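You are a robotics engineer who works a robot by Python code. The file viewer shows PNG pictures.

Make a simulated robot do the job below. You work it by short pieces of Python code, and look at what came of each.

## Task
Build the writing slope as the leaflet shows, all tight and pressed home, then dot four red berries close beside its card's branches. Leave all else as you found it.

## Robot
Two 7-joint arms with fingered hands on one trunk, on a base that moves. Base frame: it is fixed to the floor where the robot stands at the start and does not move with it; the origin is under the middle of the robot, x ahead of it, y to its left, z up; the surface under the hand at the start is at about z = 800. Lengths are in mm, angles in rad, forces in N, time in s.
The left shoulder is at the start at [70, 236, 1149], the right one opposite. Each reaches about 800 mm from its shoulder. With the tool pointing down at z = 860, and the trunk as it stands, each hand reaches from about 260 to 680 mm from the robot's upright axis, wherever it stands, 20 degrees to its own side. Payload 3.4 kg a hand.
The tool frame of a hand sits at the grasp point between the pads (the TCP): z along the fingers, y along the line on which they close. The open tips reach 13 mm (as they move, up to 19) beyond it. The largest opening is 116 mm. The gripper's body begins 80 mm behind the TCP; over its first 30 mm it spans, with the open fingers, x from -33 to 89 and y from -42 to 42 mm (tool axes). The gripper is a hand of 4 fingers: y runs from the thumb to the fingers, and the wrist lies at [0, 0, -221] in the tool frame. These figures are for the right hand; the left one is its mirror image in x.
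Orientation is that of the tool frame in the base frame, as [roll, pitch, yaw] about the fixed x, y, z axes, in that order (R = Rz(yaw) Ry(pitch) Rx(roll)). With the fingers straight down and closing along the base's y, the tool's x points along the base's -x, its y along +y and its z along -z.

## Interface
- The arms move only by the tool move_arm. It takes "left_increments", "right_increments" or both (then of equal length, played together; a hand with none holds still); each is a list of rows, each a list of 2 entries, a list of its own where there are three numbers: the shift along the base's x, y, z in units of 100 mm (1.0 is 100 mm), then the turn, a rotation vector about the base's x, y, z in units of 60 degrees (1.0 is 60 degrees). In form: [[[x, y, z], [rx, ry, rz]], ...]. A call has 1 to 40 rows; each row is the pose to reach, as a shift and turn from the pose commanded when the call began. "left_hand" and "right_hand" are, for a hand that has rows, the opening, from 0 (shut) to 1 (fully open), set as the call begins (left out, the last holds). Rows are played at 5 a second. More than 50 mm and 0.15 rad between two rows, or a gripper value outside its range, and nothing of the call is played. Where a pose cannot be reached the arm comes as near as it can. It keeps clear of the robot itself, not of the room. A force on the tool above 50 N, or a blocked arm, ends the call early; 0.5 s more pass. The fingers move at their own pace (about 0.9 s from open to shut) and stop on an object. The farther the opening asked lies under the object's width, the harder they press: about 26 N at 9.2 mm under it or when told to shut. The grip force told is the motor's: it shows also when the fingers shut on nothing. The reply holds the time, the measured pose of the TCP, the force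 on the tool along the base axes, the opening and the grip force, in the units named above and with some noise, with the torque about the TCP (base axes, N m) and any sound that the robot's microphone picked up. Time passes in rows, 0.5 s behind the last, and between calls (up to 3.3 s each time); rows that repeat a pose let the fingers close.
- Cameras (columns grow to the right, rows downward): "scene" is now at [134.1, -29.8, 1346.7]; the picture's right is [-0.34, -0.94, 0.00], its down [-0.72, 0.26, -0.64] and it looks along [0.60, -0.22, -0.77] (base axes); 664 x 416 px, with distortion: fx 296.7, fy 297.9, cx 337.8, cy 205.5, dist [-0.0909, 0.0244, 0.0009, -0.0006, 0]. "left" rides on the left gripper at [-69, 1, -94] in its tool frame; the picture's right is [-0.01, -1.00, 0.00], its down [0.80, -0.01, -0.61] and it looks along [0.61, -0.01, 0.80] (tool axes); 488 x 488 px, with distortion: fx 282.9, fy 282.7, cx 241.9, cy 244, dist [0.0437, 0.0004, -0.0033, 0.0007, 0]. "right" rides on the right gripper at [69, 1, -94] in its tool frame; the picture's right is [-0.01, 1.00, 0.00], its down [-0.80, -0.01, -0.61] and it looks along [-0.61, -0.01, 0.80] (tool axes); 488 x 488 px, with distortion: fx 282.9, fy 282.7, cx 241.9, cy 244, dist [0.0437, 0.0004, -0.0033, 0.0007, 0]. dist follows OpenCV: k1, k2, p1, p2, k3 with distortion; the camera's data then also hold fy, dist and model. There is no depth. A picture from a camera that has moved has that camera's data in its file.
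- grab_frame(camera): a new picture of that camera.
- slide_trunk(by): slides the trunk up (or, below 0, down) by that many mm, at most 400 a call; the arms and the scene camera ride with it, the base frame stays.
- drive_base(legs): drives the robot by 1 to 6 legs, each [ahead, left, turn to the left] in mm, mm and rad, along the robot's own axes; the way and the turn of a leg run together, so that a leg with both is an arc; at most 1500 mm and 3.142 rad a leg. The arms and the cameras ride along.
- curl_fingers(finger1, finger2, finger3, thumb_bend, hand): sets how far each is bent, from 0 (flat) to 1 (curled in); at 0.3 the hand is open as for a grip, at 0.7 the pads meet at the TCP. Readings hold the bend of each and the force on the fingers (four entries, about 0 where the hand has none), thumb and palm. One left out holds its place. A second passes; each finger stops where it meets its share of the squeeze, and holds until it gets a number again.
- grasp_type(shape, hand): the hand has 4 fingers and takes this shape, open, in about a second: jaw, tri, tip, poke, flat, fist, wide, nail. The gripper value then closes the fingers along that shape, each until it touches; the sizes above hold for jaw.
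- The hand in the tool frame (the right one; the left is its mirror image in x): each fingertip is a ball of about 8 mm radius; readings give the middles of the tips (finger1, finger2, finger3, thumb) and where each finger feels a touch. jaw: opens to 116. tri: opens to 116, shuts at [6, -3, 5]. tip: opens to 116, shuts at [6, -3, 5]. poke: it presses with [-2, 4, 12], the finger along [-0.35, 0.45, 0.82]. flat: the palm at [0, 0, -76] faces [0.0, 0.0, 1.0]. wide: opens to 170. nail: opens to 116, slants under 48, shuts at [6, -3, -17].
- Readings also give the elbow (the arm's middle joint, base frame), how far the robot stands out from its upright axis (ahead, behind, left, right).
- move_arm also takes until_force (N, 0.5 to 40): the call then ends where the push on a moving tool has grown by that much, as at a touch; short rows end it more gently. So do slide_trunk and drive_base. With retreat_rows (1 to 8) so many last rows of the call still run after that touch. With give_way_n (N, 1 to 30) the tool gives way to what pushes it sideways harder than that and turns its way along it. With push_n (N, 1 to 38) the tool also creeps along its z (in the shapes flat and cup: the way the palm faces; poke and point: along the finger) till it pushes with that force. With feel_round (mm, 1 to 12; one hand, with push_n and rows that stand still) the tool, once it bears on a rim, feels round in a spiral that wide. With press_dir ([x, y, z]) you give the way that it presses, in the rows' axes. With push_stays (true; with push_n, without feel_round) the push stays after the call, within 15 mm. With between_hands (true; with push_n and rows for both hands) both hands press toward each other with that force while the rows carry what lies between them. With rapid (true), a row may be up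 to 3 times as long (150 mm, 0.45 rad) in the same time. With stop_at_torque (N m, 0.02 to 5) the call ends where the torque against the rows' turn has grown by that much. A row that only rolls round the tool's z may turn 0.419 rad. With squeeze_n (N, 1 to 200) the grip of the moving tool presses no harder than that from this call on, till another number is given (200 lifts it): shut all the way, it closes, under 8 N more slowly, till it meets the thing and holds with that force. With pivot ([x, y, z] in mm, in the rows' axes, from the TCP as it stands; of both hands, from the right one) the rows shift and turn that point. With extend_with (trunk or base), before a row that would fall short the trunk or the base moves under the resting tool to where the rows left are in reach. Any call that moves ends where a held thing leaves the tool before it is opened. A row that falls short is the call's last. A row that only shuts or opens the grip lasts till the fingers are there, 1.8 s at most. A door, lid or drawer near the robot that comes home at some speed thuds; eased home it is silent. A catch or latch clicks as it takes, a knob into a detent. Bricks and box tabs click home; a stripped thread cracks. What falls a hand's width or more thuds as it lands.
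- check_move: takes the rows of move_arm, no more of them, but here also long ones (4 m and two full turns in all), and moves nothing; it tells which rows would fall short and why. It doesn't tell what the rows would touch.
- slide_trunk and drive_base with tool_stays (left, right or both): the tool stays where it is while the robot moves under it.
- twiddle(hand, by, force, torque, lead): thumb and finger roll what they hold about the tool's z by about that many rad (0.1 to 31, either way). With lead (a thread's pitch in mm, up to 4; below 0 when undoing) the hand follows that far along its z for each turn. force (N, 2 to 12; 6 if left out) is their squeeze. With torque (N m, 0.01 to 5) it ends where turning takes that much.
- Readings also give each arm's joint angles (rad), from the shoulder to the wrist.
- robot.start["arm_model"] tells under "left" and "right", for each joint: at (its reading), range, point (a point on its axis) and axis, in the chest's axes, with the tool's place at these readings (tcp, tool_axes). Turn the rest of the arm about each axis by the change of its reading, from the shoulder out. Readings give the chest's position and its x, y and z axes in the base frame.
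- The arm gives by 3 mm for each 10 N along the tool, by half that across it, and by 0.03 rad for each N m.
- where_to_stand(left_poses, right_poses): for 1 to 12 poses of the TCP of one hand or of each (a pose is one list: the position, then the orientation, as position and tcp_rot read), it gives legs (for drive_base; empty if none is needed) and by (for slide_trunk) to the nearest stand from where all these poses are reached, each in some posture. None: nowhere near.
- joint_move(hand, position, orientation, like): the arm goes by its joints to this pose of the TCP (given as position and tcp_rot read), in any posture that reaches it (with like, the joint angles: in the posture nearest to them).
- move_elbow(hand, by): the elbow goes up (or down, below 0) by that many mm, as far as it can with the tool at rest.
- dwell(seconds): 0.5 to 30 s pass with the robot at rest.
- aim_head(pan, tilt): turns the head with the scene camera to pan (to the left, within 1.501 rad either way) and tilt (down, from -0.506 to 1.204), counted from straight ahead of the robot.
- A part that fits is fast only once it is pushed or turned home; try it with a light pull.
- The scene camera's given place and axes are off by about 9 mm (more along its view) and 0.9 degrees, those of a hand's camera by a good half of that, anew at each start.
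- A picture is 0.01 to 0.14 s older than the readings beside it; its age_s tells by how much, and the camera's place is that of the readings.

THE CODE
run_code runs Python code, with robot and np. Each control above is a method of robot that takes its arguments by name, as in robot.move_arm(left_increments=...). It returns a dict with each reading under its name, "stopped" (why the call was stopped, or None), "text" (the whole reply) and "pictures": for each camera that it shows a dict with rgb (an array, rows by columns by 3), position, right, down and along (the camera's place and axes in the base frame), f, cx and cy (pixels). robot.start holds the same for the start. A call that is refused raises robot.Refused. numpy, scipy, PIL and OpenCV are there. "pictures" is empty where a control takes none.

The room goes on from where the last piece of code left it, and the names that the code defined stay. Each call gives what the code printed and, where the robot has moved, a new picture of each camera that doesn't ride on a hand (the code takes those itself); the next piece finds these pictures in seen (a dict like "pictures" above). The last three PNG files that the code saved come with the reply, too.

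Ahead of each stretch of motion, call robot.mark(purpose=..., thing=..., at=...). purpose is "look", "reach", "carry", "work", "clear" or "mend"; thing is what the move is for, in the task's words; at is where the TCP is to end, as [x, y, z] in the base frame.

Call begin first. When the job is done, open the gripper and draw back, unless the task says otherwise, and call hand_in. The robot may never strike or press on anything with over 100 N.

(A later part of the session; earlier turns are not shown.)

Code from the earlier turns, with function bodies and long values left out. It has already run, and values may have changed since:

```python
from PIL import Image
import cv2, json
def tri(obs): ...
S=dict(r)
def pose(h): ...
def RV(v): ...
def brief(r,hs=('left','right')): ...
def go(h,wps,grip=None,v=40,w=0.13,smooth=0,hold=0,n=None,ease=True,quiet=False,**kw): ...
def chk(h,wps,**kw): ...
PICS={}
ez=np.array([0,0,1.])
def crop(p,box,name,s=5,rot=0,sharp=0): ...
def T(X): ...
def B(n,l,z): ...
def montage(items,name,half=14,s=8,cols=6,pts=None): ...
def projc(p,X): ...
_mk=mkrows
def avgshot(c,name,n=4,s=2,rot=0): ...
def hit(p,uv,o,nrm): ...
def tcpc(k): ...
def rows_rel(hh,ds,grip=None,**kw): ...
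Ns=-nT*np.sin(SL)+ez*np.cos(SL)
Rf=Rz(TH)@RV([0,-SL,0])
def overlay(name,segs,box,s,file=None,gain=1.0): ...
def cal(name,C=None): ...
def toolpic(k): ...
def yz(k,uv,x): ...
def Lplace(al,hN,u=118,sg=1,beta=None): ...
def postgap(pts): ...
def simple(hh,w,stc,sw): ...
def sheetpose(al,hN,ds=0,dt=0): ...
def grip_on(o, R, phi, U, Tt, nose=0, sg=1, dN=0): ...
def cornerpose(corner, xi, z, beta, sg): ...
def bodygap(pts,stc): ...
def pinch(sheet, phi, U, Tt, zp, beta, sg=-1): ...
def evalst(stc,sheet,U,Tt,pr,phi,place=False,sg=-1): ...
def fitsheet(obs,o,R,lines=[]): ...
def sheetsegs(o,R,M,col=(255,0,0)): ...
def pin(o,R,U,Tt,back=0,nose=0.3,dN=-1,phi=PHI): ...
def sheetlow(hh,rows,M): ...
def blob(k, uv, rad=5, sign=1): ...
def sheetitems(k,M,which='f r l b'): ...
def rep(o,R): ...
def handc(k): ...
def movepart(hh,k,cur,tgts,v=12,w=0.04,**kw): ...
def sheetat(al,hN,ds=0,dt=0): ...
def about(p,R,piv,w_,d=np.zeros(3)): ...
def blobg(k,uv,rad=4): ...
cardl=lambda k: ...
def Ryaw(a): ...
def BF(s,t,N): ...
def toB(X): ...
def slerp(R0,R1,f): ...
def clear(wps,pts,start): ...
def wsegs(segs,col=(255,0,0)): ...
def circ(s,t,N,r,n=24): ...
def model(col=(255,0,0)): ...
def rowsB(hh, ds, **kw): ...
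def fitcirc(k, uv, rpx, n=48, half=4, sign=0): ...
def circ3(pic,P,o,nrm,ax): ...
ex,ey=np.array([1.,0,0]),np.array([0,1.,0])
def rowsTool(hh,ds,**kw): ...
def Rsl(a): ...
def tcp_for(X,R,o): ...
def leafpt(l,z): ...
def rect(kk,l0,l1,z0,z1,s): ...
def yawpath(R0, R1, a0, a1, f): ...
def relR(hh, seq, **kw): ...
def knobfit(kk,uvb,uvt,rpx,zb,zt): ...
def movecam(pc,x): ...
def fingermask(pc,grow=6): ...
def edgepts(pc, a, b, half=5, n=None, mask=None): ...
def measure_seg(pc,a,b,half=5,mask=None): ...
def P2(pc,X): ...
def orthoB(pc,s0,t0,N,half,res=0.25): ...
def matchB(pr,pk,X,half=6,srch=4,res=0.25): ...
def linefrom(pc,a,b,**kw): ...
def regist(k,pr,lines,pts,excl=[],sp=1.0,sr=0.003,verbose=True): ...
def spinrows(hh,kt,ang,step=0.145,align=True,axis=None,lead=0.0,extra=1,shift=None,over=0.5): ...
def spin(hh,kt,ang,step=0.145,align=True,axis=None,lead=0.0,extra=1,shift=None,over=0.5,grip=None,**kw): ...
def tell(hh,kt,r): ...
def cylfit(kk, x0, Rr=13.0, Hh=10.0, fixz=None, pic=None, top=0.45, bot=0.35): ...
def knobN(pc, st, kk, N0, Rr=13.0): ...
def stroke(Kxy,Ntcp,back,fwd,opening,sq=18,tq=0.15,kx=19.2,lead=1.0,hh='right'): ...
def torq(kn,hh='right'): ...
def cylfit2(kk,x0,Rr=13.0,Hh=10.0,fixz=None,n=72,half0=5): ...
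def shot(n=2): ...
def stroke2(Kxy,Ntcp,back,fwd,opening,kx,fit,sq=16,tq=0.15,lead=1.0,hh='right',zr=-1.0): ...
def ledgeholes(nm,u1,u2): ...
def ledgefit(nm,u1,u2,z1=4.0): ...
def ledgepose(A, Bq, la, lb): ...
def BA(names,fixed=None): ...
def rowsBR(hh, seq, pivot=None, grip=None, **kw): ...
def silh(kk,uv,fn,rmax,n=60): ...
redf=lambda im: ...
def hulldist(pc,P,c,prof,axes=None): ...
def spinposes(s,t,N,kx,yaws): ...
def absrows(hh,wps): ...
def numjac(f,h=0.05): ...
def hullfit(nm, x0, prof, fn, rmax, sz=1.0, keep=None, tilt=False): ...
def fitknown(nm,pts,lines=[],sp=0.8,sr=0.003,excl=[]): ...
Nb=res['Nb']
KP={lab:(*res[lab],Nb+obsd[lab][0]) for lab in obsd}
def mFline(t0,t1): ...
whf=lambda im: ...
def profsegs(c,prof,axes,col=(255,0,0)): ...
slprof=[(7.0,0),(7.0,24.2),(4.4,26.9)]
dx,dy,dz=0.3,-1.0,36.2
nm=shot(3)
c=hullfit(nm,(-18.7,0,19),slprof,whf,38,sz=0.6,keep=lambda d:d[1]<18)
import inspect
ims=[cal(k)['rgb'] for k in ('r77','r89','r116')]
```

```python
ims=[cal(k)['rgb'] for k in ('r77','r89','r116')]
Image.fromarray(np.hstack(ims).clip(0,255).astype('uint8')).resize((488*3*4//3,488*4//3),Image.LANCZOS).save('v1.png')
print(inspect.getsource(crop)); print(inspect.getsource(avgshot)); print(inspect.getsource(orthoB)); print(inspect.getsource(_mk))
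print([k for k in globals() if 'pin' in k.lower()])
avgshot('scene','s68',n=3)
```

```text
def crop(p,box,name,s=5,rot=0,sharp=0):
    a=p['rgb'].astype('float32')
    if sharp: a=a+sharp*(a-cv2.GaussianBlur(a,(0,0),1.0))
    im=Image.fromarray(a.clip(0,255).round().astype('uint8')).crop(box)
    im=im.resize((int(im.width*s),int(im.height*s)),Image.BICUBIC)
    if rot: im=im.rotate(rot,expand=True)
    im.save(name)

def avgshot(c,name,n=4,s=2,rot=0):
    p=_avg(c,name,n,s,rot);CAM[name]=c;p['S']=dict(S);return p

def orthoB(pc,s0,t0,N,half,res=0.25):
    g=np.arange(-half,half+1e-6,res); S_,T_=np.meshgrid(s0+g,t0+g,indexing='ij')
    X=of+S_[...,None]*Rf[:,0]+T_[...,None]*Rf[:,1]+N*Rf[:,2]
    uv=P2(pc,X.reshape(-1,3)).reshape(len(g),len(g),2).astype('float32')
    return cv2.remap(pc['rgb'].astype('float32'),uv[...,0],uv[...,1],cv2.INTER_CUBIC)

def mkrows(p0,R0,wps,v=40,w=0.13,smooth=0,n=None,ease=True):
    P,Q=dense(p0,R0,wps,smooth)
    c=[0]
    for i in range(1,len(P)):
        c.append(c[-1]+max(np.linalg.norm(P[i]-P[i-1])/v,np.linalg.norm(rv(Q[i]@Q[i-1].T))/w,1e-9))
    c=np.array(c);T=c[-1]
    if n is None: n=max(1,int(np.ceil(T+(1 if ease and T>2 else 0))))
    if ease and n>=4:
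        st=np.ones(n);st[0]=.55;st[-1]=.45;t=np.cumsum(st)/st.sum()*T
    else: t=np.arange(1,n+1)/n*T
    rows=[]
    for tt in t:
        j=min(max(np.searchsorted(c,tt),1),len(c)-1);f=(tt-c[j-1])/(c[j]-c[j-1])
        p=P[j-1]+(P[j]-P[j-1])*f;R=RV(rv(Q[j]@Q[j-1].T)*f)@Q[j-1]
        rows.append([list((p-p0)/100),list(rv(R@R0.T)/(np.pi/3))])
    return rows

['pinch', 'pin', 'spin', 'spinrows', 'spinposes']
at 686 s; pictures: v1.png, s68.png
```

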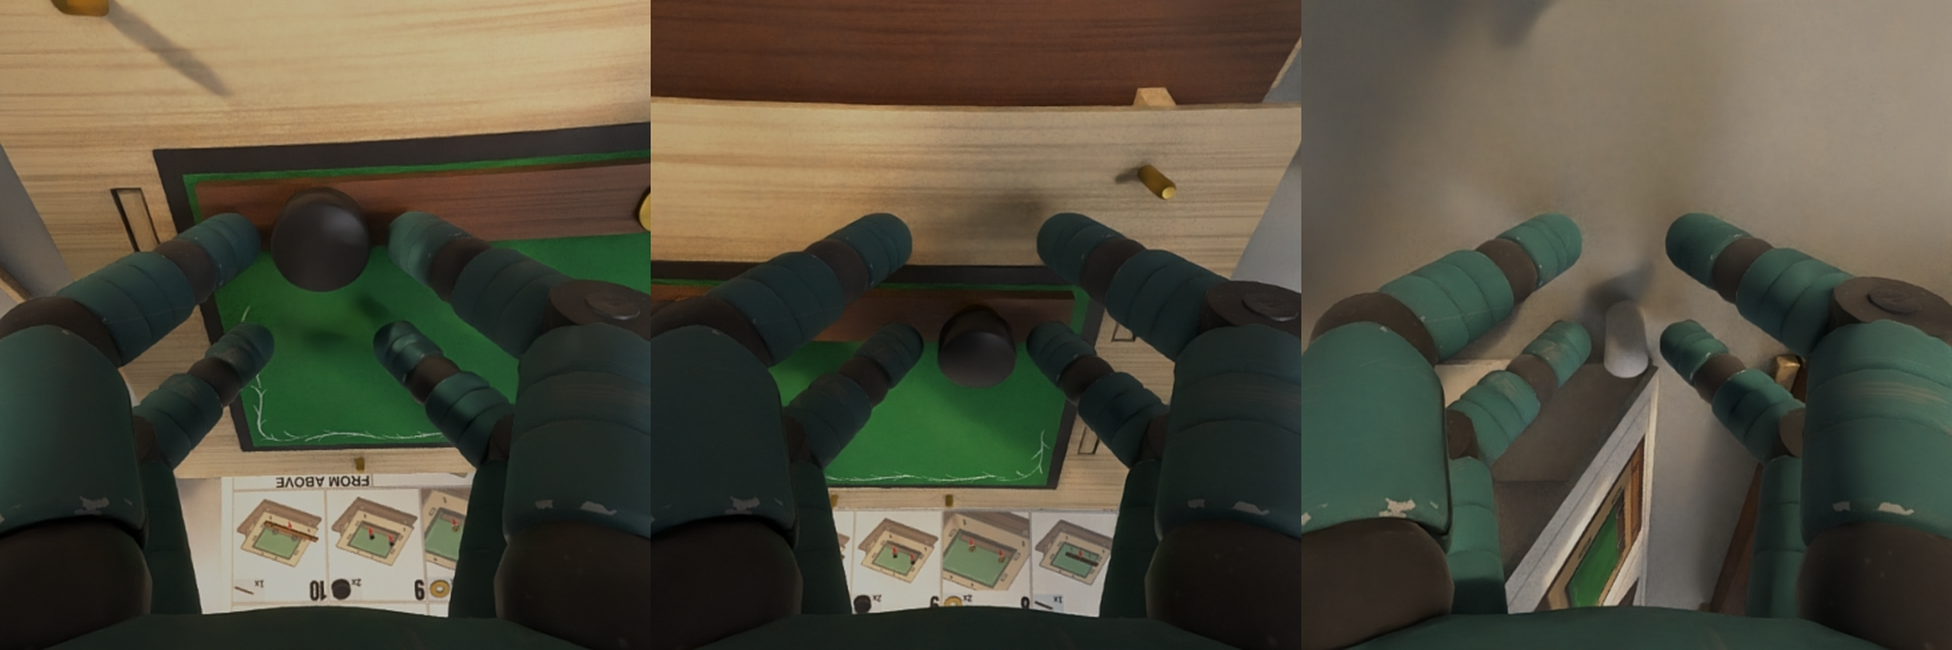

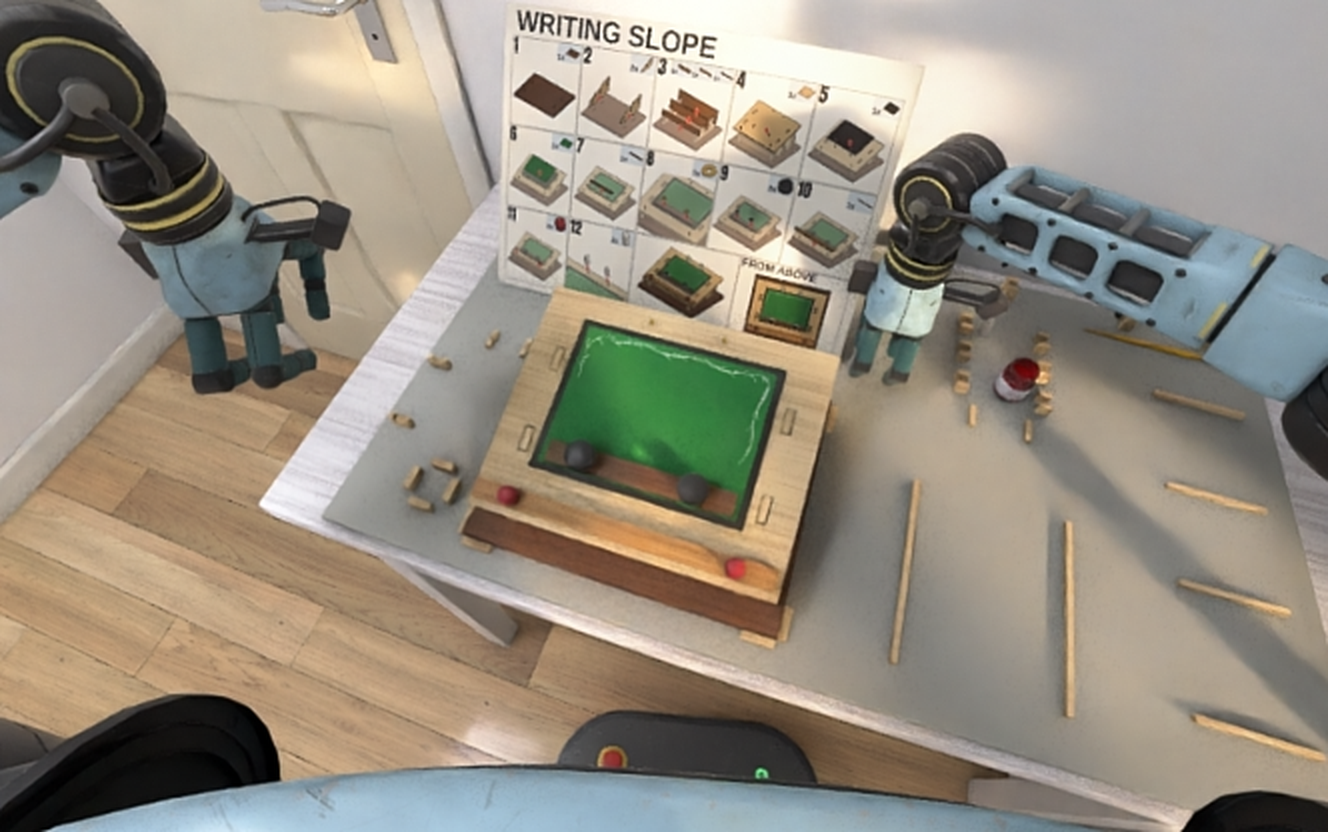

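```python
robot.mark(purpose='reach',thing='white sleeve',at=[float(v) for v in pose('right')[0]])
r=rows_rel('right',[(0,0,0)]*4,grip=0.0,squeeze_n=12)
print(S['right_touch'] if 'right_touch' in S else None)
print([ (k,S[k]) for k in S if k.startswith('right') and 'tip' in k])
nm=shot(3); crop(cal(nm),(170,170,320,320),'c.png',s=6)
```

```text
right p [607.8, 238.2, 828.2] rot [3.139, -0.009, -1.347] F [-0.7, 0.9, -0.2] M [-0.01, 0.03, 0.01] open 3.8 grip 11.9 
   ff [0.0, 10.8, 10.5, 0.0, 0.0, 0.1] q [1.408, 0.593, -1.641, 1.389, -1.677, 1.395, 1.042] elb [490.5, -37.5, 1107.5]
  > left_mean force: [0.08, -0.18, -0.29]
  > right_mean force: [-0.17, 0.01, 0.17]
  > right_touch: [-, [-17.3, 6.3, 4.2], [-16.5, -6.2, 4.7], -]
  > right joints allow a turn about the tool's z of: [1.92, -4.014]
   T [645.7  95.9 828.2] F(T) [-0.5  1.  -0.2] M(T) [-0.    0.03  0.01]
[None, [-17.3, 6.3, 4.2], [-16.5, -6.2, 4.7], None]
[('right_fingertips', [[19.1, 5.9, 2.8], [-18.7, 11.0, 3.4], [-18.6, -12.2, 4.5], [18.7, -6.1, 2.7]])]
at 687 s; pictures: scene, r117.png, c.png
```

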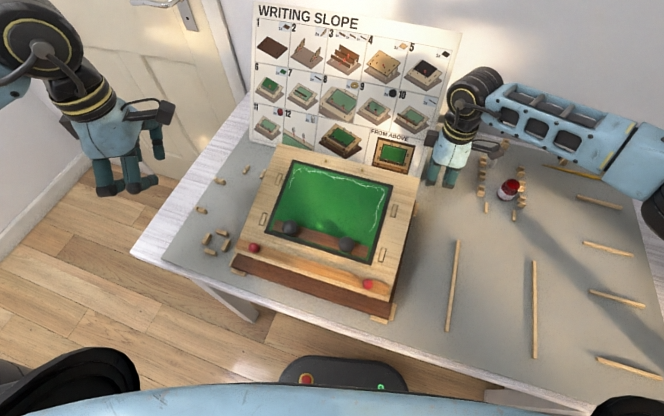

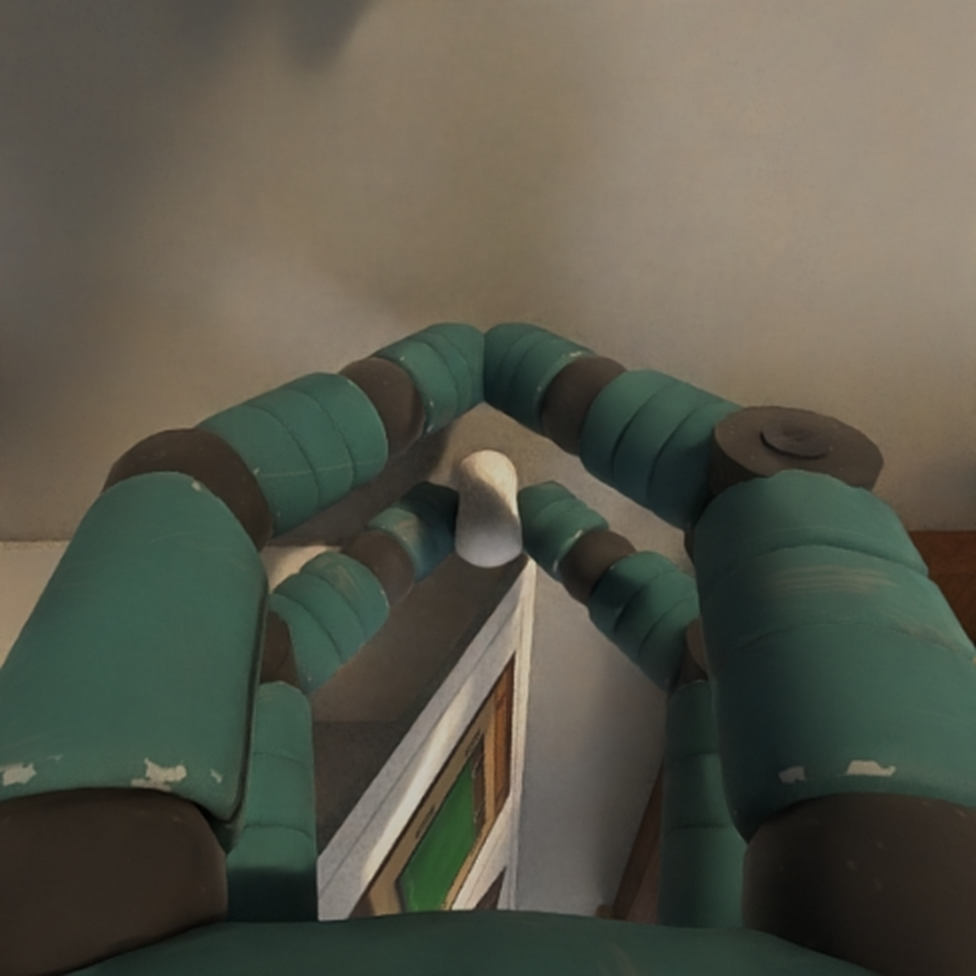

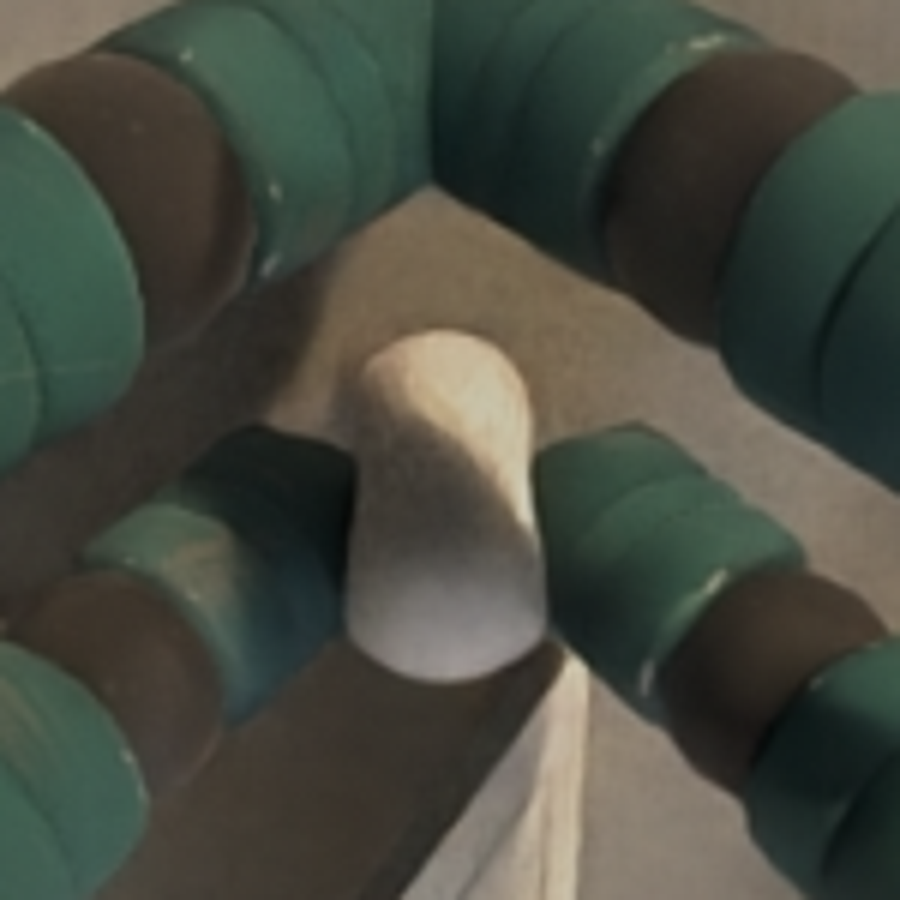

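```python
tp=toolpic('r117'); PICS['tmp']=tp
def tov(nm,segs,box,s,file,gain=1.0):
    p=toolpic(nm);x0,y0,x1,y1=box
    M=np.array([[s,0,-(x0)*s+(s-1)/2],[0,s,-(y0)*s+(s-1)/2]],float)
    im=cv2.warpAffine(np.asarray(p['rgb'],np.float32),M,(int((x1-x0)*s),int((y1-y0)*s)),flags=cv2.INTER_CUBIC)
    im=(im*gain).clip(0,255).astype('uint8')
    for col,P in segs:
        P=np.array(P,float)
        uv=(projc(p,P)@M[:,:2].T+M[:,2])
        if len(P)>1:cv2.polylines(im,[np.round(uv*8).astype(np.int32)],False,col,1,cv2.LINE_AA,3)
        else:cv2.circle(im,tuple(np.round(uv[0]*8).astype(int)),12,col,-1,cv2.LINE_AA,3)
    Image.fromarray(im).save(file)
del PICS['tmp']
tov('r117',profsegs(np.array([-18.7,0,19.0]),slprof,(ex,ey,-ez)),(205,205,285,300),9,'o.png',1.2)
montage([('r77',(269,347),'r77'),('r89',(223,375),'r89a'),('r89',(138,375),'r89b')],'m.png',half=14,s=10,cols=3)
for k,uv in (('r77',(269.5,351)),('r89',(223,379)),('r89',(138,379))):
    print(k,toB(hit(cal(k),uv,BF(0,0,Nb),Ns)).round(1))
print(T(BF(98,35,Nb)),T(BF(98,-35,Nb)),T(Ns))
```

```text
r77 [105.6 -35.9   1.9]
r89 [107.7  33.6   1.9]
r89 [107.6 -37.2   1.9]
[546.061 318.2   915.23 ] [546.061 248.2   915.23 ] [-0.259 -0.     0.966]
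at 687 s; pictures: o.png, m.png
```

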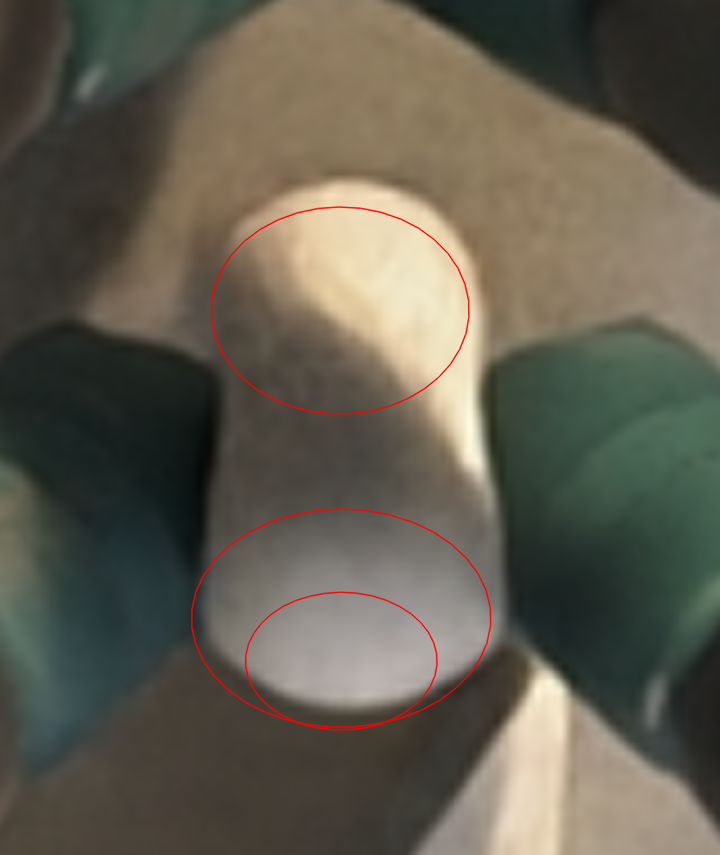

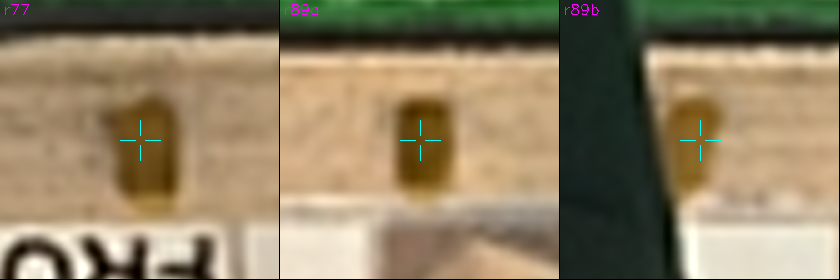

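```python
kt=np.array([-17.2,0.7,19.0])
p0,R0=pose('right'); R1=Rsl(-90)
ph=tcp_for(BF(97.5,34,Nb+8+22),R1,kt)
print(T(ph))
wps=[(p0+ez*30,R0),(B(632,92,915),R0),(B(590,125,985),slerp(R0,R1,0.4)),(B(540,230,990),slerp(R0,R1,0.9)),(ph+Ns*12,R1),(ph,R1)]
r=chk('right',wps,v=40,smooth=1)
if 'every row' in r['text']:
    robot.mark(purpose='carry',thing='white sleeve',at=[float(v) for v in tcp_for(BF(97.5,34,Nb),R1,kt)])
    r=go('right',wps,v=40,smooth=1,hold=1)
    nm=shot(4); print(nm); crop(cal(nm),(170,150,320,300),'c.png',s=6)
```

```text
[533.572 300.    962.612]
11 rows: every row is in reach
right fingertips at the last pose, as now bent (base frame): [[453.0, 392.0, 959.0], [438.0, 427.0, 956.0], [461.0, 433.0, 962.0], [463.0, 394.0, 962.0]]
right p [452.0, 411.9, 962.7] rot [-2.881, 0.0, -1.346] F [0.0, 0.2, 0.0] M [0.0, 0.01, 0.01] open 3.8 grip 11.9 
   ff [0.0, 10.5, 10.4, 0.0, 0.0, 0.0] q [1.667, 0.082, -1.587, 1.511, -1.738, 1.588, 1.656] elb [461.4, 100.0, 1176.2]
  > right_touch: [-, [-16.9, 6.5, 4.3], [-16.7, -6.4, 5.5], -]
  > right joints allow a turn about the tool's z of: [1.396, -4.538]
r118
at 690 s; pictures: scene, r118.png, c.png
```

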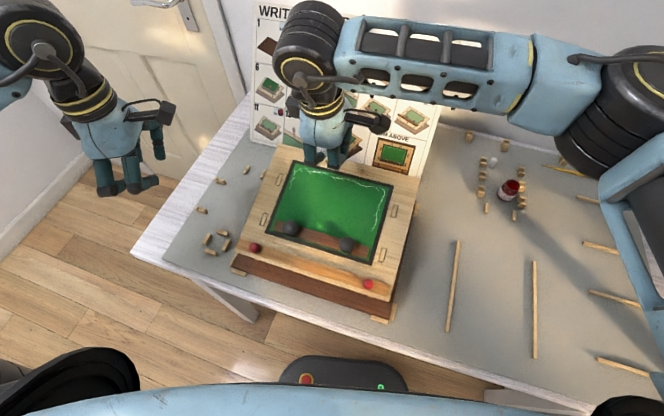

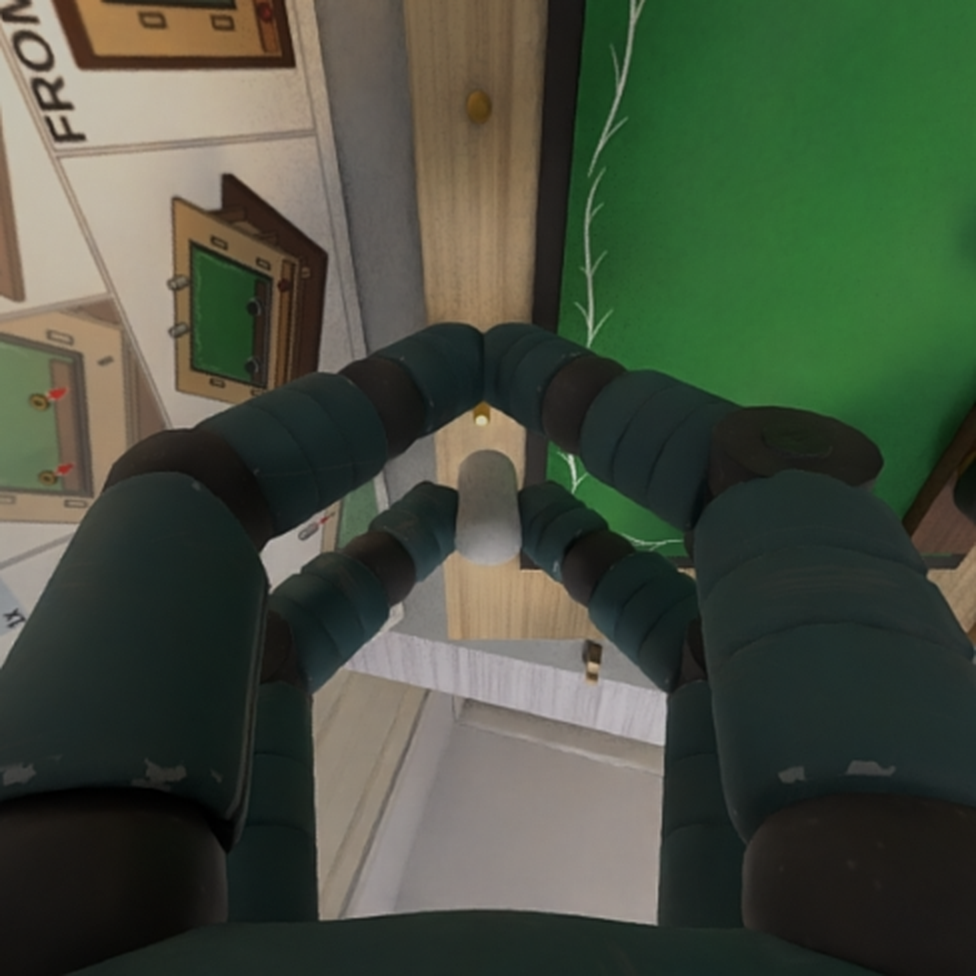

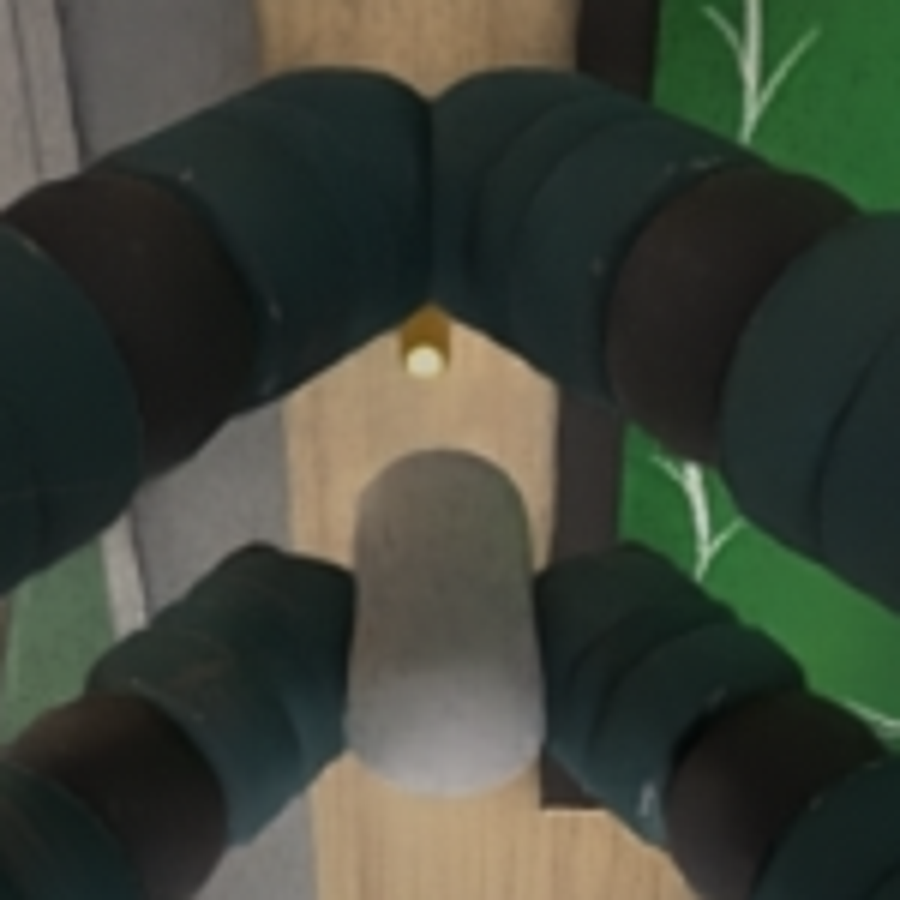

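```python
montage([('r118',(240.6,210.1),'L'),('r118',(239.5,53),'R'),('r118',(244,232),'sleeve base'),('r77',(269.6,353),'r77'),('r89',(223.3,380.5),'r89a'),('r89',(136.5,380.5),'r89b')],'m.png',half=14,s=14,cols=3)
pc=cal('r118'); pt,Rt=tcpc('r118')
for Np in (8,9,10,11,12,13,14):
    print(Np,toB(hit(pc,(240.6,210.1),BF(0,0,Np),Ns)).round(1), 'r89',toB(hit(cal('r89'),(223.3,380.5),BF(0,0,Np),Ns)).round(1),toB(hit(cal('r89'),(136.5,380.5),BF(0,0,Np),Ns)).round(1),'r77',toB(hit(cal('r77'),(269.8,353),BF(0,0,Np),Ns)).round(1))
print('sleeve',toB(pt+Rt@kt).round(1))
print('mat corner',toB(hit(pc,(260.3,284.6),BF(0,0,Nb+2),Ns)).round(1),'board corner',toB(hit(pc,(224.5,319.5),BF(0,0,Nb),Ns)).round(1))
```

```text
8 [100.   35.9   8. ] r89 [98.  34.6  8. ] [ 97.8 -34.5   8. ] r77 [ 98.2 -36.2   8. ]
9 [100.   35.3   9. ] r89 [96.  34.7  9. ] [ 95.8 -33.7   9. ] r77 [ 96.6 -36.3   9. ]
10 [99.9 34.7 10. ] r89 [94.  34.9 10. ] [ 93.8 -33.   10. ] r77 [ 94.9 -36.4  10. ]
11 [99.9 34.1 11. ] r89 [92. 35. 11.] [ 91.8 -32.2  11. ] r77 [ 93.3 -36.5  11. ]
12 [99.9 33.5 12. ] r89 [90.  35.1 12. ] [ 89.8 -31.5  12. ] r77 [ 91.6 -36.6  12. ]
13 [99.9 32.9 13. ] r89 [87.9 35.3 13. ] [ 87.8 -30.7  13. ] r77 [ 90.  -36.7  13. ]
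14 [99.9 32.3 14. ] r89 [85.9 35.4 14. ] [ 85.8 -30.   14. ] r77 [ 88.3 -36.8  14. ]
sleeve [98.4 34.7 35.1]
mat corner [86.8 99.9  3.9] board corner [114.4 141.7   1.9]
at 690 s; pictures: m.png
```

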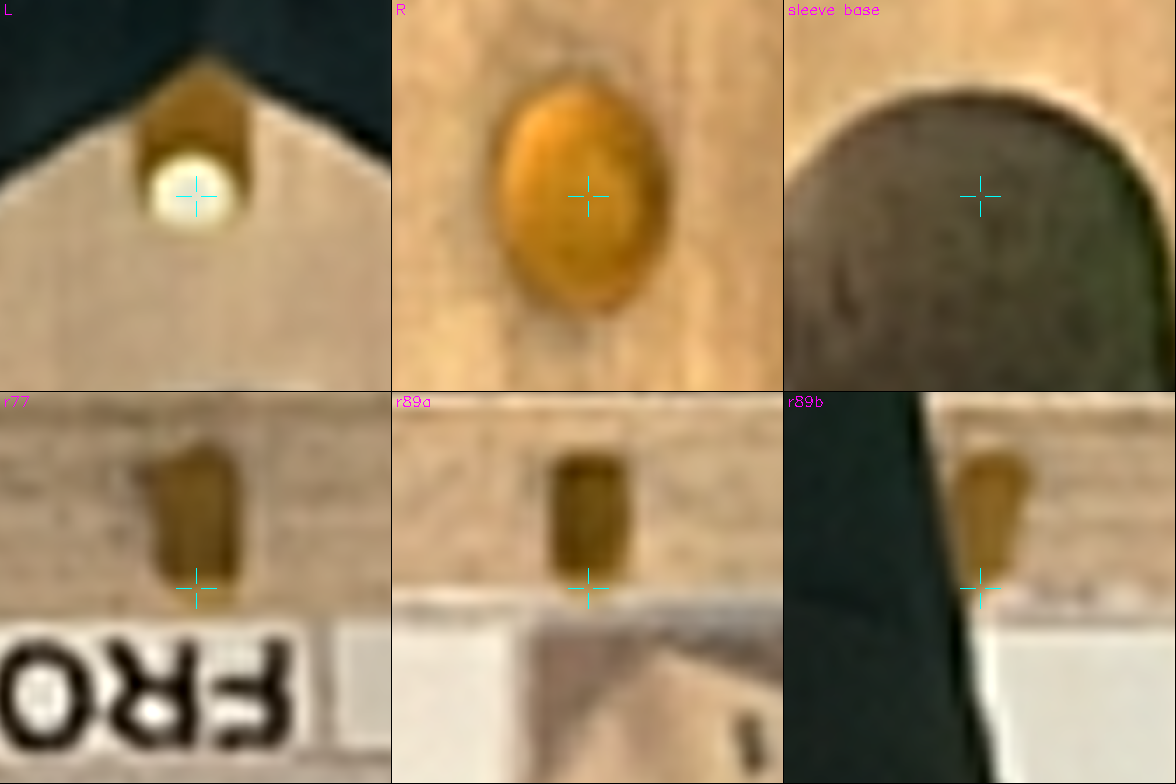

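```python
print('R base',toB(hit(pc,(239.0,51.2),BF(0,0,Nb),Ns)).round(1))
for Np in (6,7,8,9,10): print(Np,'R tip',toB(hit(pc,(239.2,56.0),BF(0,0,Np),Ns)).round(1),'L tip',toB(hit(pc,(240.3,209.9),BF(0,0,Np),Ns)).round(1))
print('near edges',toB(hit(cal('r89'),(223.3,370.7),BF(0,0,Nb),Ns)).round(1),toB(hit(cal('r89'),(137.5,370.7),BF(0,0,Nb),Ns)).round(1),toB(hit(cal('r77'),(269.8,342.3),BF(0,0,Nb),Ns)).round(1))
pinprof=[(2.5,0),(2.5,5),(1.9,6)]
axB=(Rf[:,0],Rf[:,1],Ns)
segs=profsegs(BF(100,36.0,Nb),pinprof,axB)+profsegs(BF(100,-34.2,Nb),pinprof,axB)+profsegs(pt+Rt@kt,slprof,(Rt[:,0],Rt[:,1],-Rt[:,2]),(0,255,255))
a=overlay('r118',segs,(215,190,275,290),9); b=overlay('r118',segs,(210,3,270,103),9)
Image.fromarray(np.hstack([a,b])).save('o.png')
```

```text
R base [ 99.7 -36.3   1.9]
6 R tip [ 99.6 -35.    6. ] L tip [100.2  36.9   6. ]
7 R tip [ 99.6 -35.1   7. ] L tip [100.2  36.3   7. ]
8 R tip [ 99.6 -35.2   8. ] L tip [100.1  35.7   8. ]
9 R tip [ 99.6 -35.3   9. ] L tip [100.1  35.1   9. ]
10 R tip [ 99.6 -35.3  10. ] L tip [100.1  34.5  10. ]
near edges [94.3 34.4  1.9] [ 94.3 -34.7   1.9] [ 94.4 -35.8   1.9]
at 690 s; pictures: o.png
```

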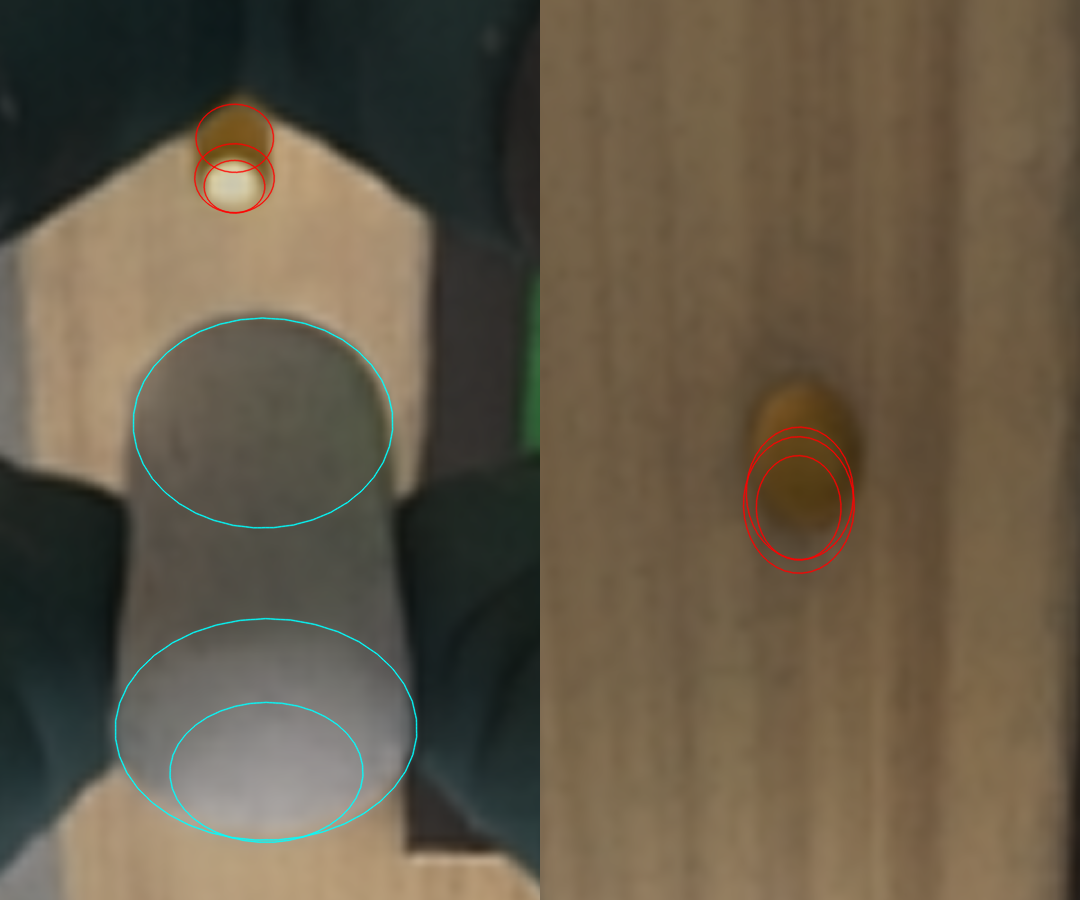

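```python
kt=np.array([-17.2,0.5,19.0])
robot.mark(purpose='carry',thing='white sleeve onto the left back pin',at=[float(v) for v in tcp_for(BF(100,34,Nb),Rsl(-90),kt)])
p,R=pose('right'); print(toB(p+R@kt).round(1))
seq=[(1.5,-0.7,-5),(1.5,-0.7,-10),(1.5,-0.7,-15),(1.5,-0.7,-19),(1.5,-0.7,-22)]+[(1.5,-0.7,-22-1.5*i) for i in range(1,10)]
r=rowsBR('right',seq,pivot=kt,until_force=3)
print(S['right_touch'])
nm=shot(3); crop(cal(nm),(190,190,300,300),'c.png',s=8)
```

```text
[97.  34.1 32.2]
t 693 yaw -90 q7 1.646 at [99.9 33.   5. ] F [-0.3  1.4 -0.4] Mk [ 0.021  0.005 -0.026] ff [0.0, 11.2, 10.9, 0.1, 0.1, 0.0] open 3.8 stopped in row 11 (right hand): the force on the tool changed by as much as was asked; the commanded pose now lies on the row's line, as far along as the tool got
[None, [-16.7, 6.8, 5.2], [-15.9, -5.9, 4.5], None]
at 693 s; pictures: scene, r119.png, c.png
```

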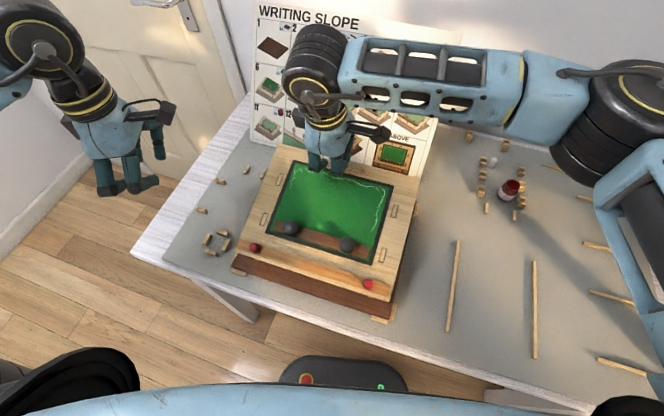

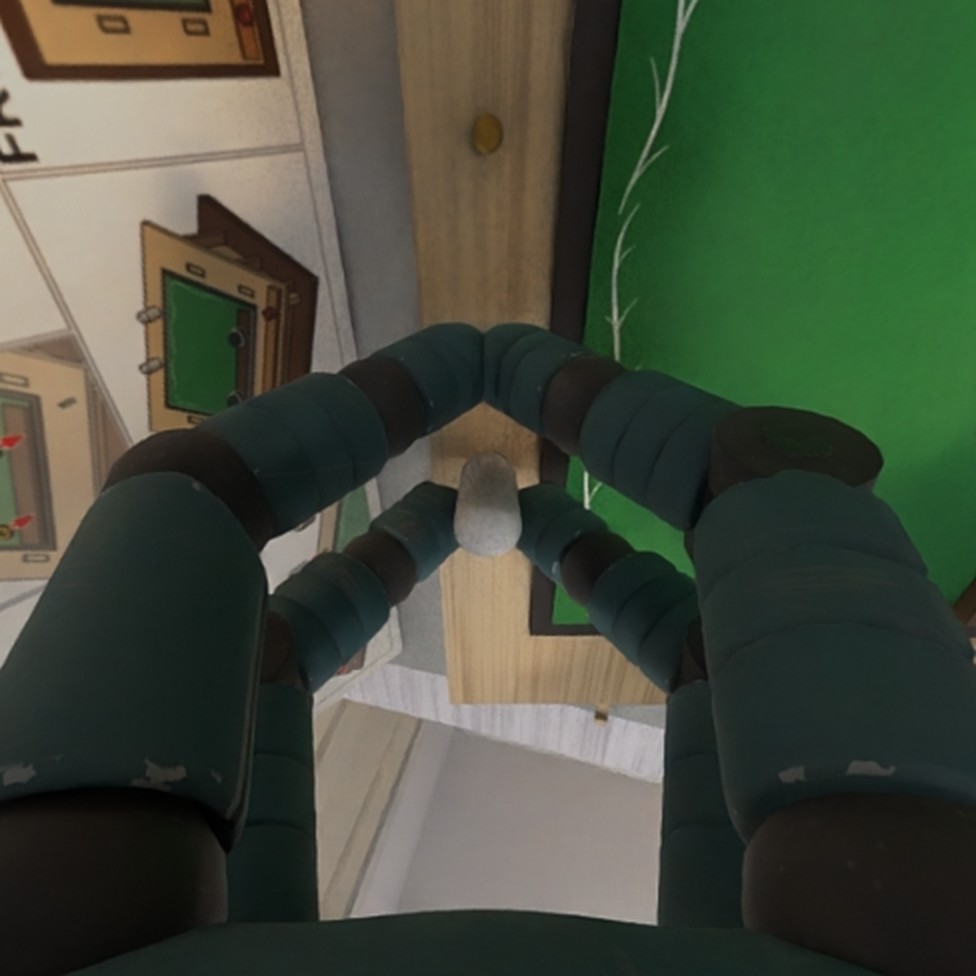

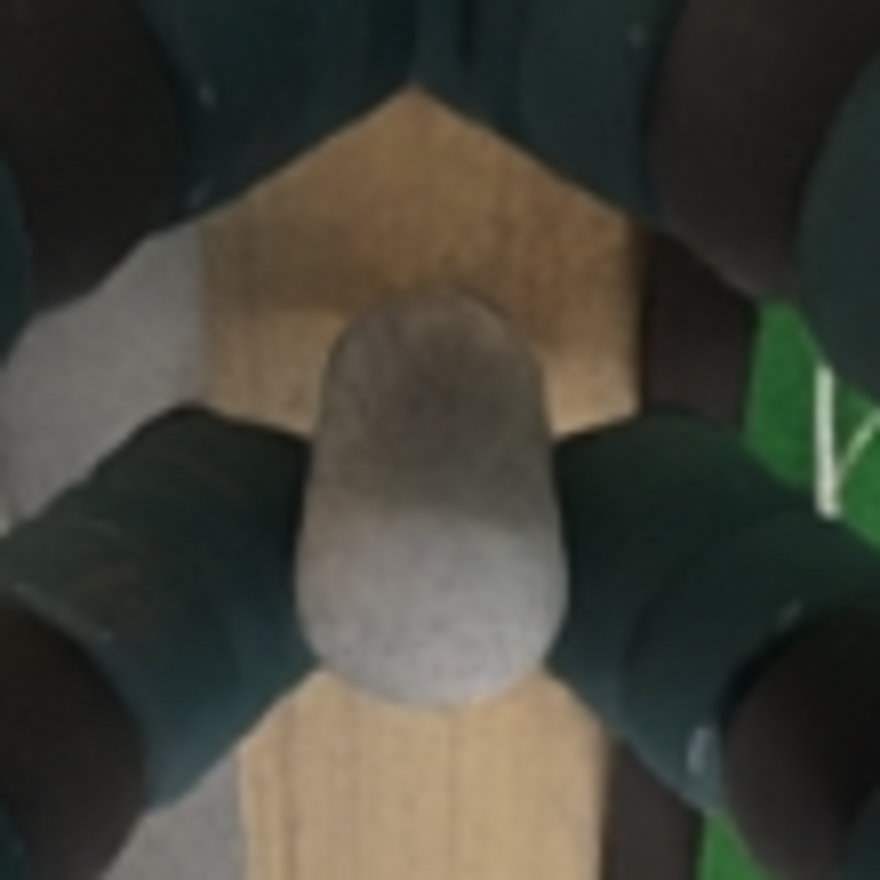

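```python
pc9=cal('r119'); pt9,Rt9=tcpc('r119'); print('from pic',toB(pt9+Rt9@kt).round(1),(Rf.T@Rt9).round(3))
print('R pin base',toB(hit(pc9,(243.3,64.5),BF(0,0,Nb),Ns)).round(1))
print('mat corner',toB(hit(pc9,(265.0,317.3),BF(0,0,Nb+2),Ns)).round(1),'board corner',toB(hit(pc9,(225,351.8),BF(0,0,Nb),Ns)).round(1))
montage([('r119',(243.3,64.5),'R'),('r119',(265.0,317.3),'mat'),('r119',(225,351.8),'brd'),('r118',(239.0,51.2),'R'),('r118',(260.3,284.6),'mat'),('r118',(224.5,319.5),'brd')],'m.png',half=12,s=12,cols=3)
def slv(base,tilt,col):
    Rm=RV(np.array([0,np.radians(tilt),0])); return profsegs(np.array(base,float),slprof,(Rm@ex,Rm@ey,-Rm@ez),col)
tov('r119',slv((-17.4,0.7,19),-5.5,(255,0,0)),(205,205,285,300),9,'o.png',1.4)
print(r['text'])
```

```text
from pic [100.1  33.5   4.9] [[-0.002 -1.     0.   ]
 [-1.     0.002  0.004]
 [-0.004 -0.    -1.   ]]
R pin base [ 99.7 -36.1   1.9]
mat corner [87.  96.6  3.9] board corner [113.9 138.    1.9]
time: 693.1
left_position: [248.4, 618.3, 989.0]
left_tcp_rot: [-3.14, -0.005, 2.233]
left_wrist_force: [-0.8, 0.2, -0.7]
left_moment: [-0.03, 0.01, 0.03]
left_opening: 31.8
left_grip_force: 0.1
left_shape: nail
left_bend: [0.62, 0.62, 0.63, 0.48]
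left_finger forces: [0.1, 0.0, 0.0, 0.1, 0.0, 0.0]
left_fingertips: [[-18.6, 23.4, -17.2], [19.2, 24.4, -18.0], [18.4, -24.2, -17.2], [-18.9, -23.9, -16.7]]
left_joint angles: [1.374, 1.429, -1.157, 2.145, -1.48, 1.772, -2.215]
left_elbow: [-48.1, 664.7, 1148.5]
right_position: [461.9, 413.0, 937.1]
right_tcp_rot: [-2.881, 0.002, -1.346]
right_wrist_force: [-0.5, 1.3, -0.5]
right_moment: [0.04, 0.02, -0.01]
right_opening: 3.8
right_grip_force: 12.9
right_shape: tip
right_bend: [0.72, 0.68, 0.68, 0.73]
right_finger forces: [0.0, 11.2, 10.9, 0.1, 0.1, 0.0]
right_fingertips: [[19.1, 5.9, 2.8], [-18.7, 11.0, 3.4], [-19.1, -11.5, 3.7], [18.7, -6.1, 2.7]]
right_touch: [-, [-16.7, 6.8, 5.2], [-15.9, -5.9, 4.5], -]
right_joint angles: [1.625, 0.089, -1.625, 1.497, -1.777, 1.541, 1.646]
right_elbow: [463.4, 96.7, 1165.1]
right joints allow a turn about the tool's z of: [1.396, -4.538]
trunk travel left (down, up): [-658.0, 282.0]
robot x, y, heading: [46.5, 155.1, 0.455]
stands out: [529.0, 263.0, 572.0, 297.0]
chest position: [53.6, 158.5, 1150.8]
chest axes: [[0.8987, 0.4386, -0.0027], [-0.4386, 0.8987, -0.0018], [0.0016, 0.0028, 1.0]]
head pan, tilt: [0.099, 1.0]
stopped in row 11 (right hand): the force on the tool changed by as much as was asked; the commanded pose now lies on the row's line, as far along as the tool got
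at 693 s; pictures: m.png, o.png
```

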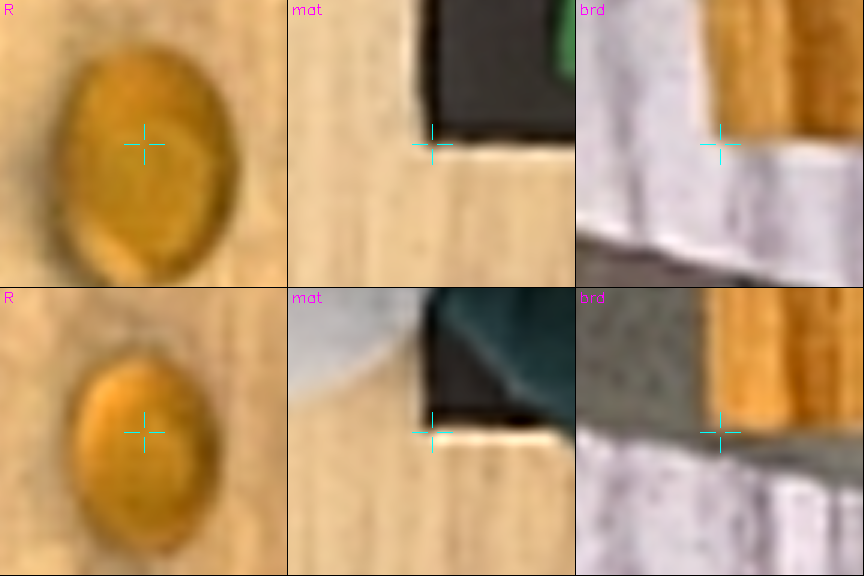

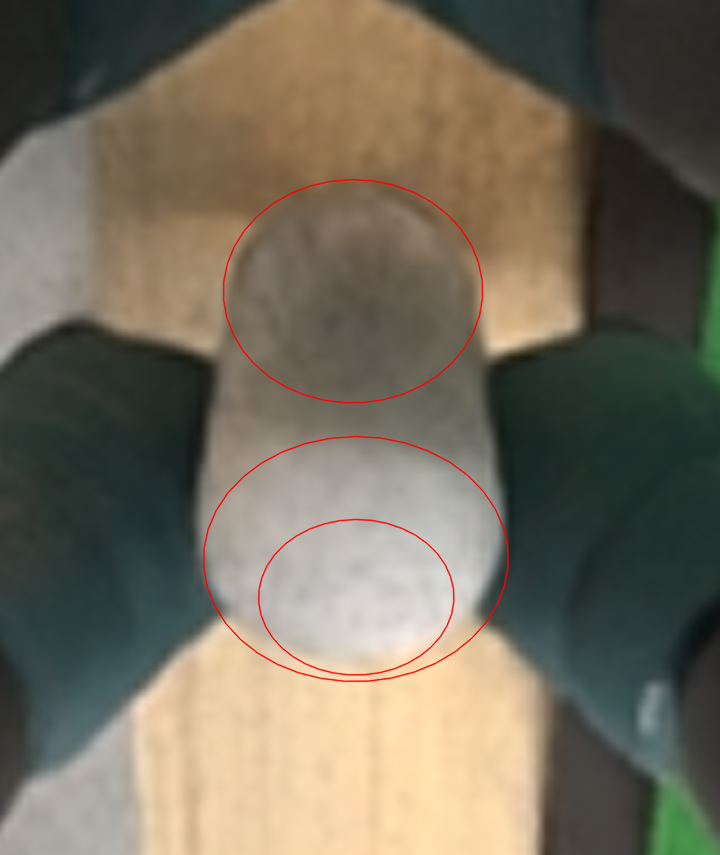

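```python
def greyf(im):
    im=cv2.GaussianBlur(im,(0,0),0.6); s_=im.sum(2)+1
    return -(abs(im[...,0]-im[...,2])/s_*6+np.clip(1-s_/130,0,1)*1.0)
out=[]
for nm in ('r118','r119'):
    x,e,n_=hullfit(nm,(-17.4,0.6,19),slprof,greyf,36,sz=0.7,tilt=True); print(nm,x,e,n_)
    tp=toolpic(nm); u=P2(tp,np.array([-17.4,0.6,19-13.4]))[0]; P=silh(nm,u,greyf,36,n=72)
    tov(nm,slv(x[:3],np.degrees(x[3]*0.01),(255,0,0)),(215,215,275,295),10,'o.png',1.4)
    im=np.array(Image.open('o.png'))
    for q in P: cv2.circle(im,(int((q[0]-215)*10+4.5),int((q[1]-215)*10+4.5)),2,(0,255,255),-1)
    out.append(im)
Image.fromarray(np.hstack(out)).save('o.png')
```

```text
r118 [-16.79   0.42  16.9  -10.21] 0.29 71
r119 [-15.81   0.47  14.54 -27.34] 0.38 72
at 693 s; pictures: o.png
```

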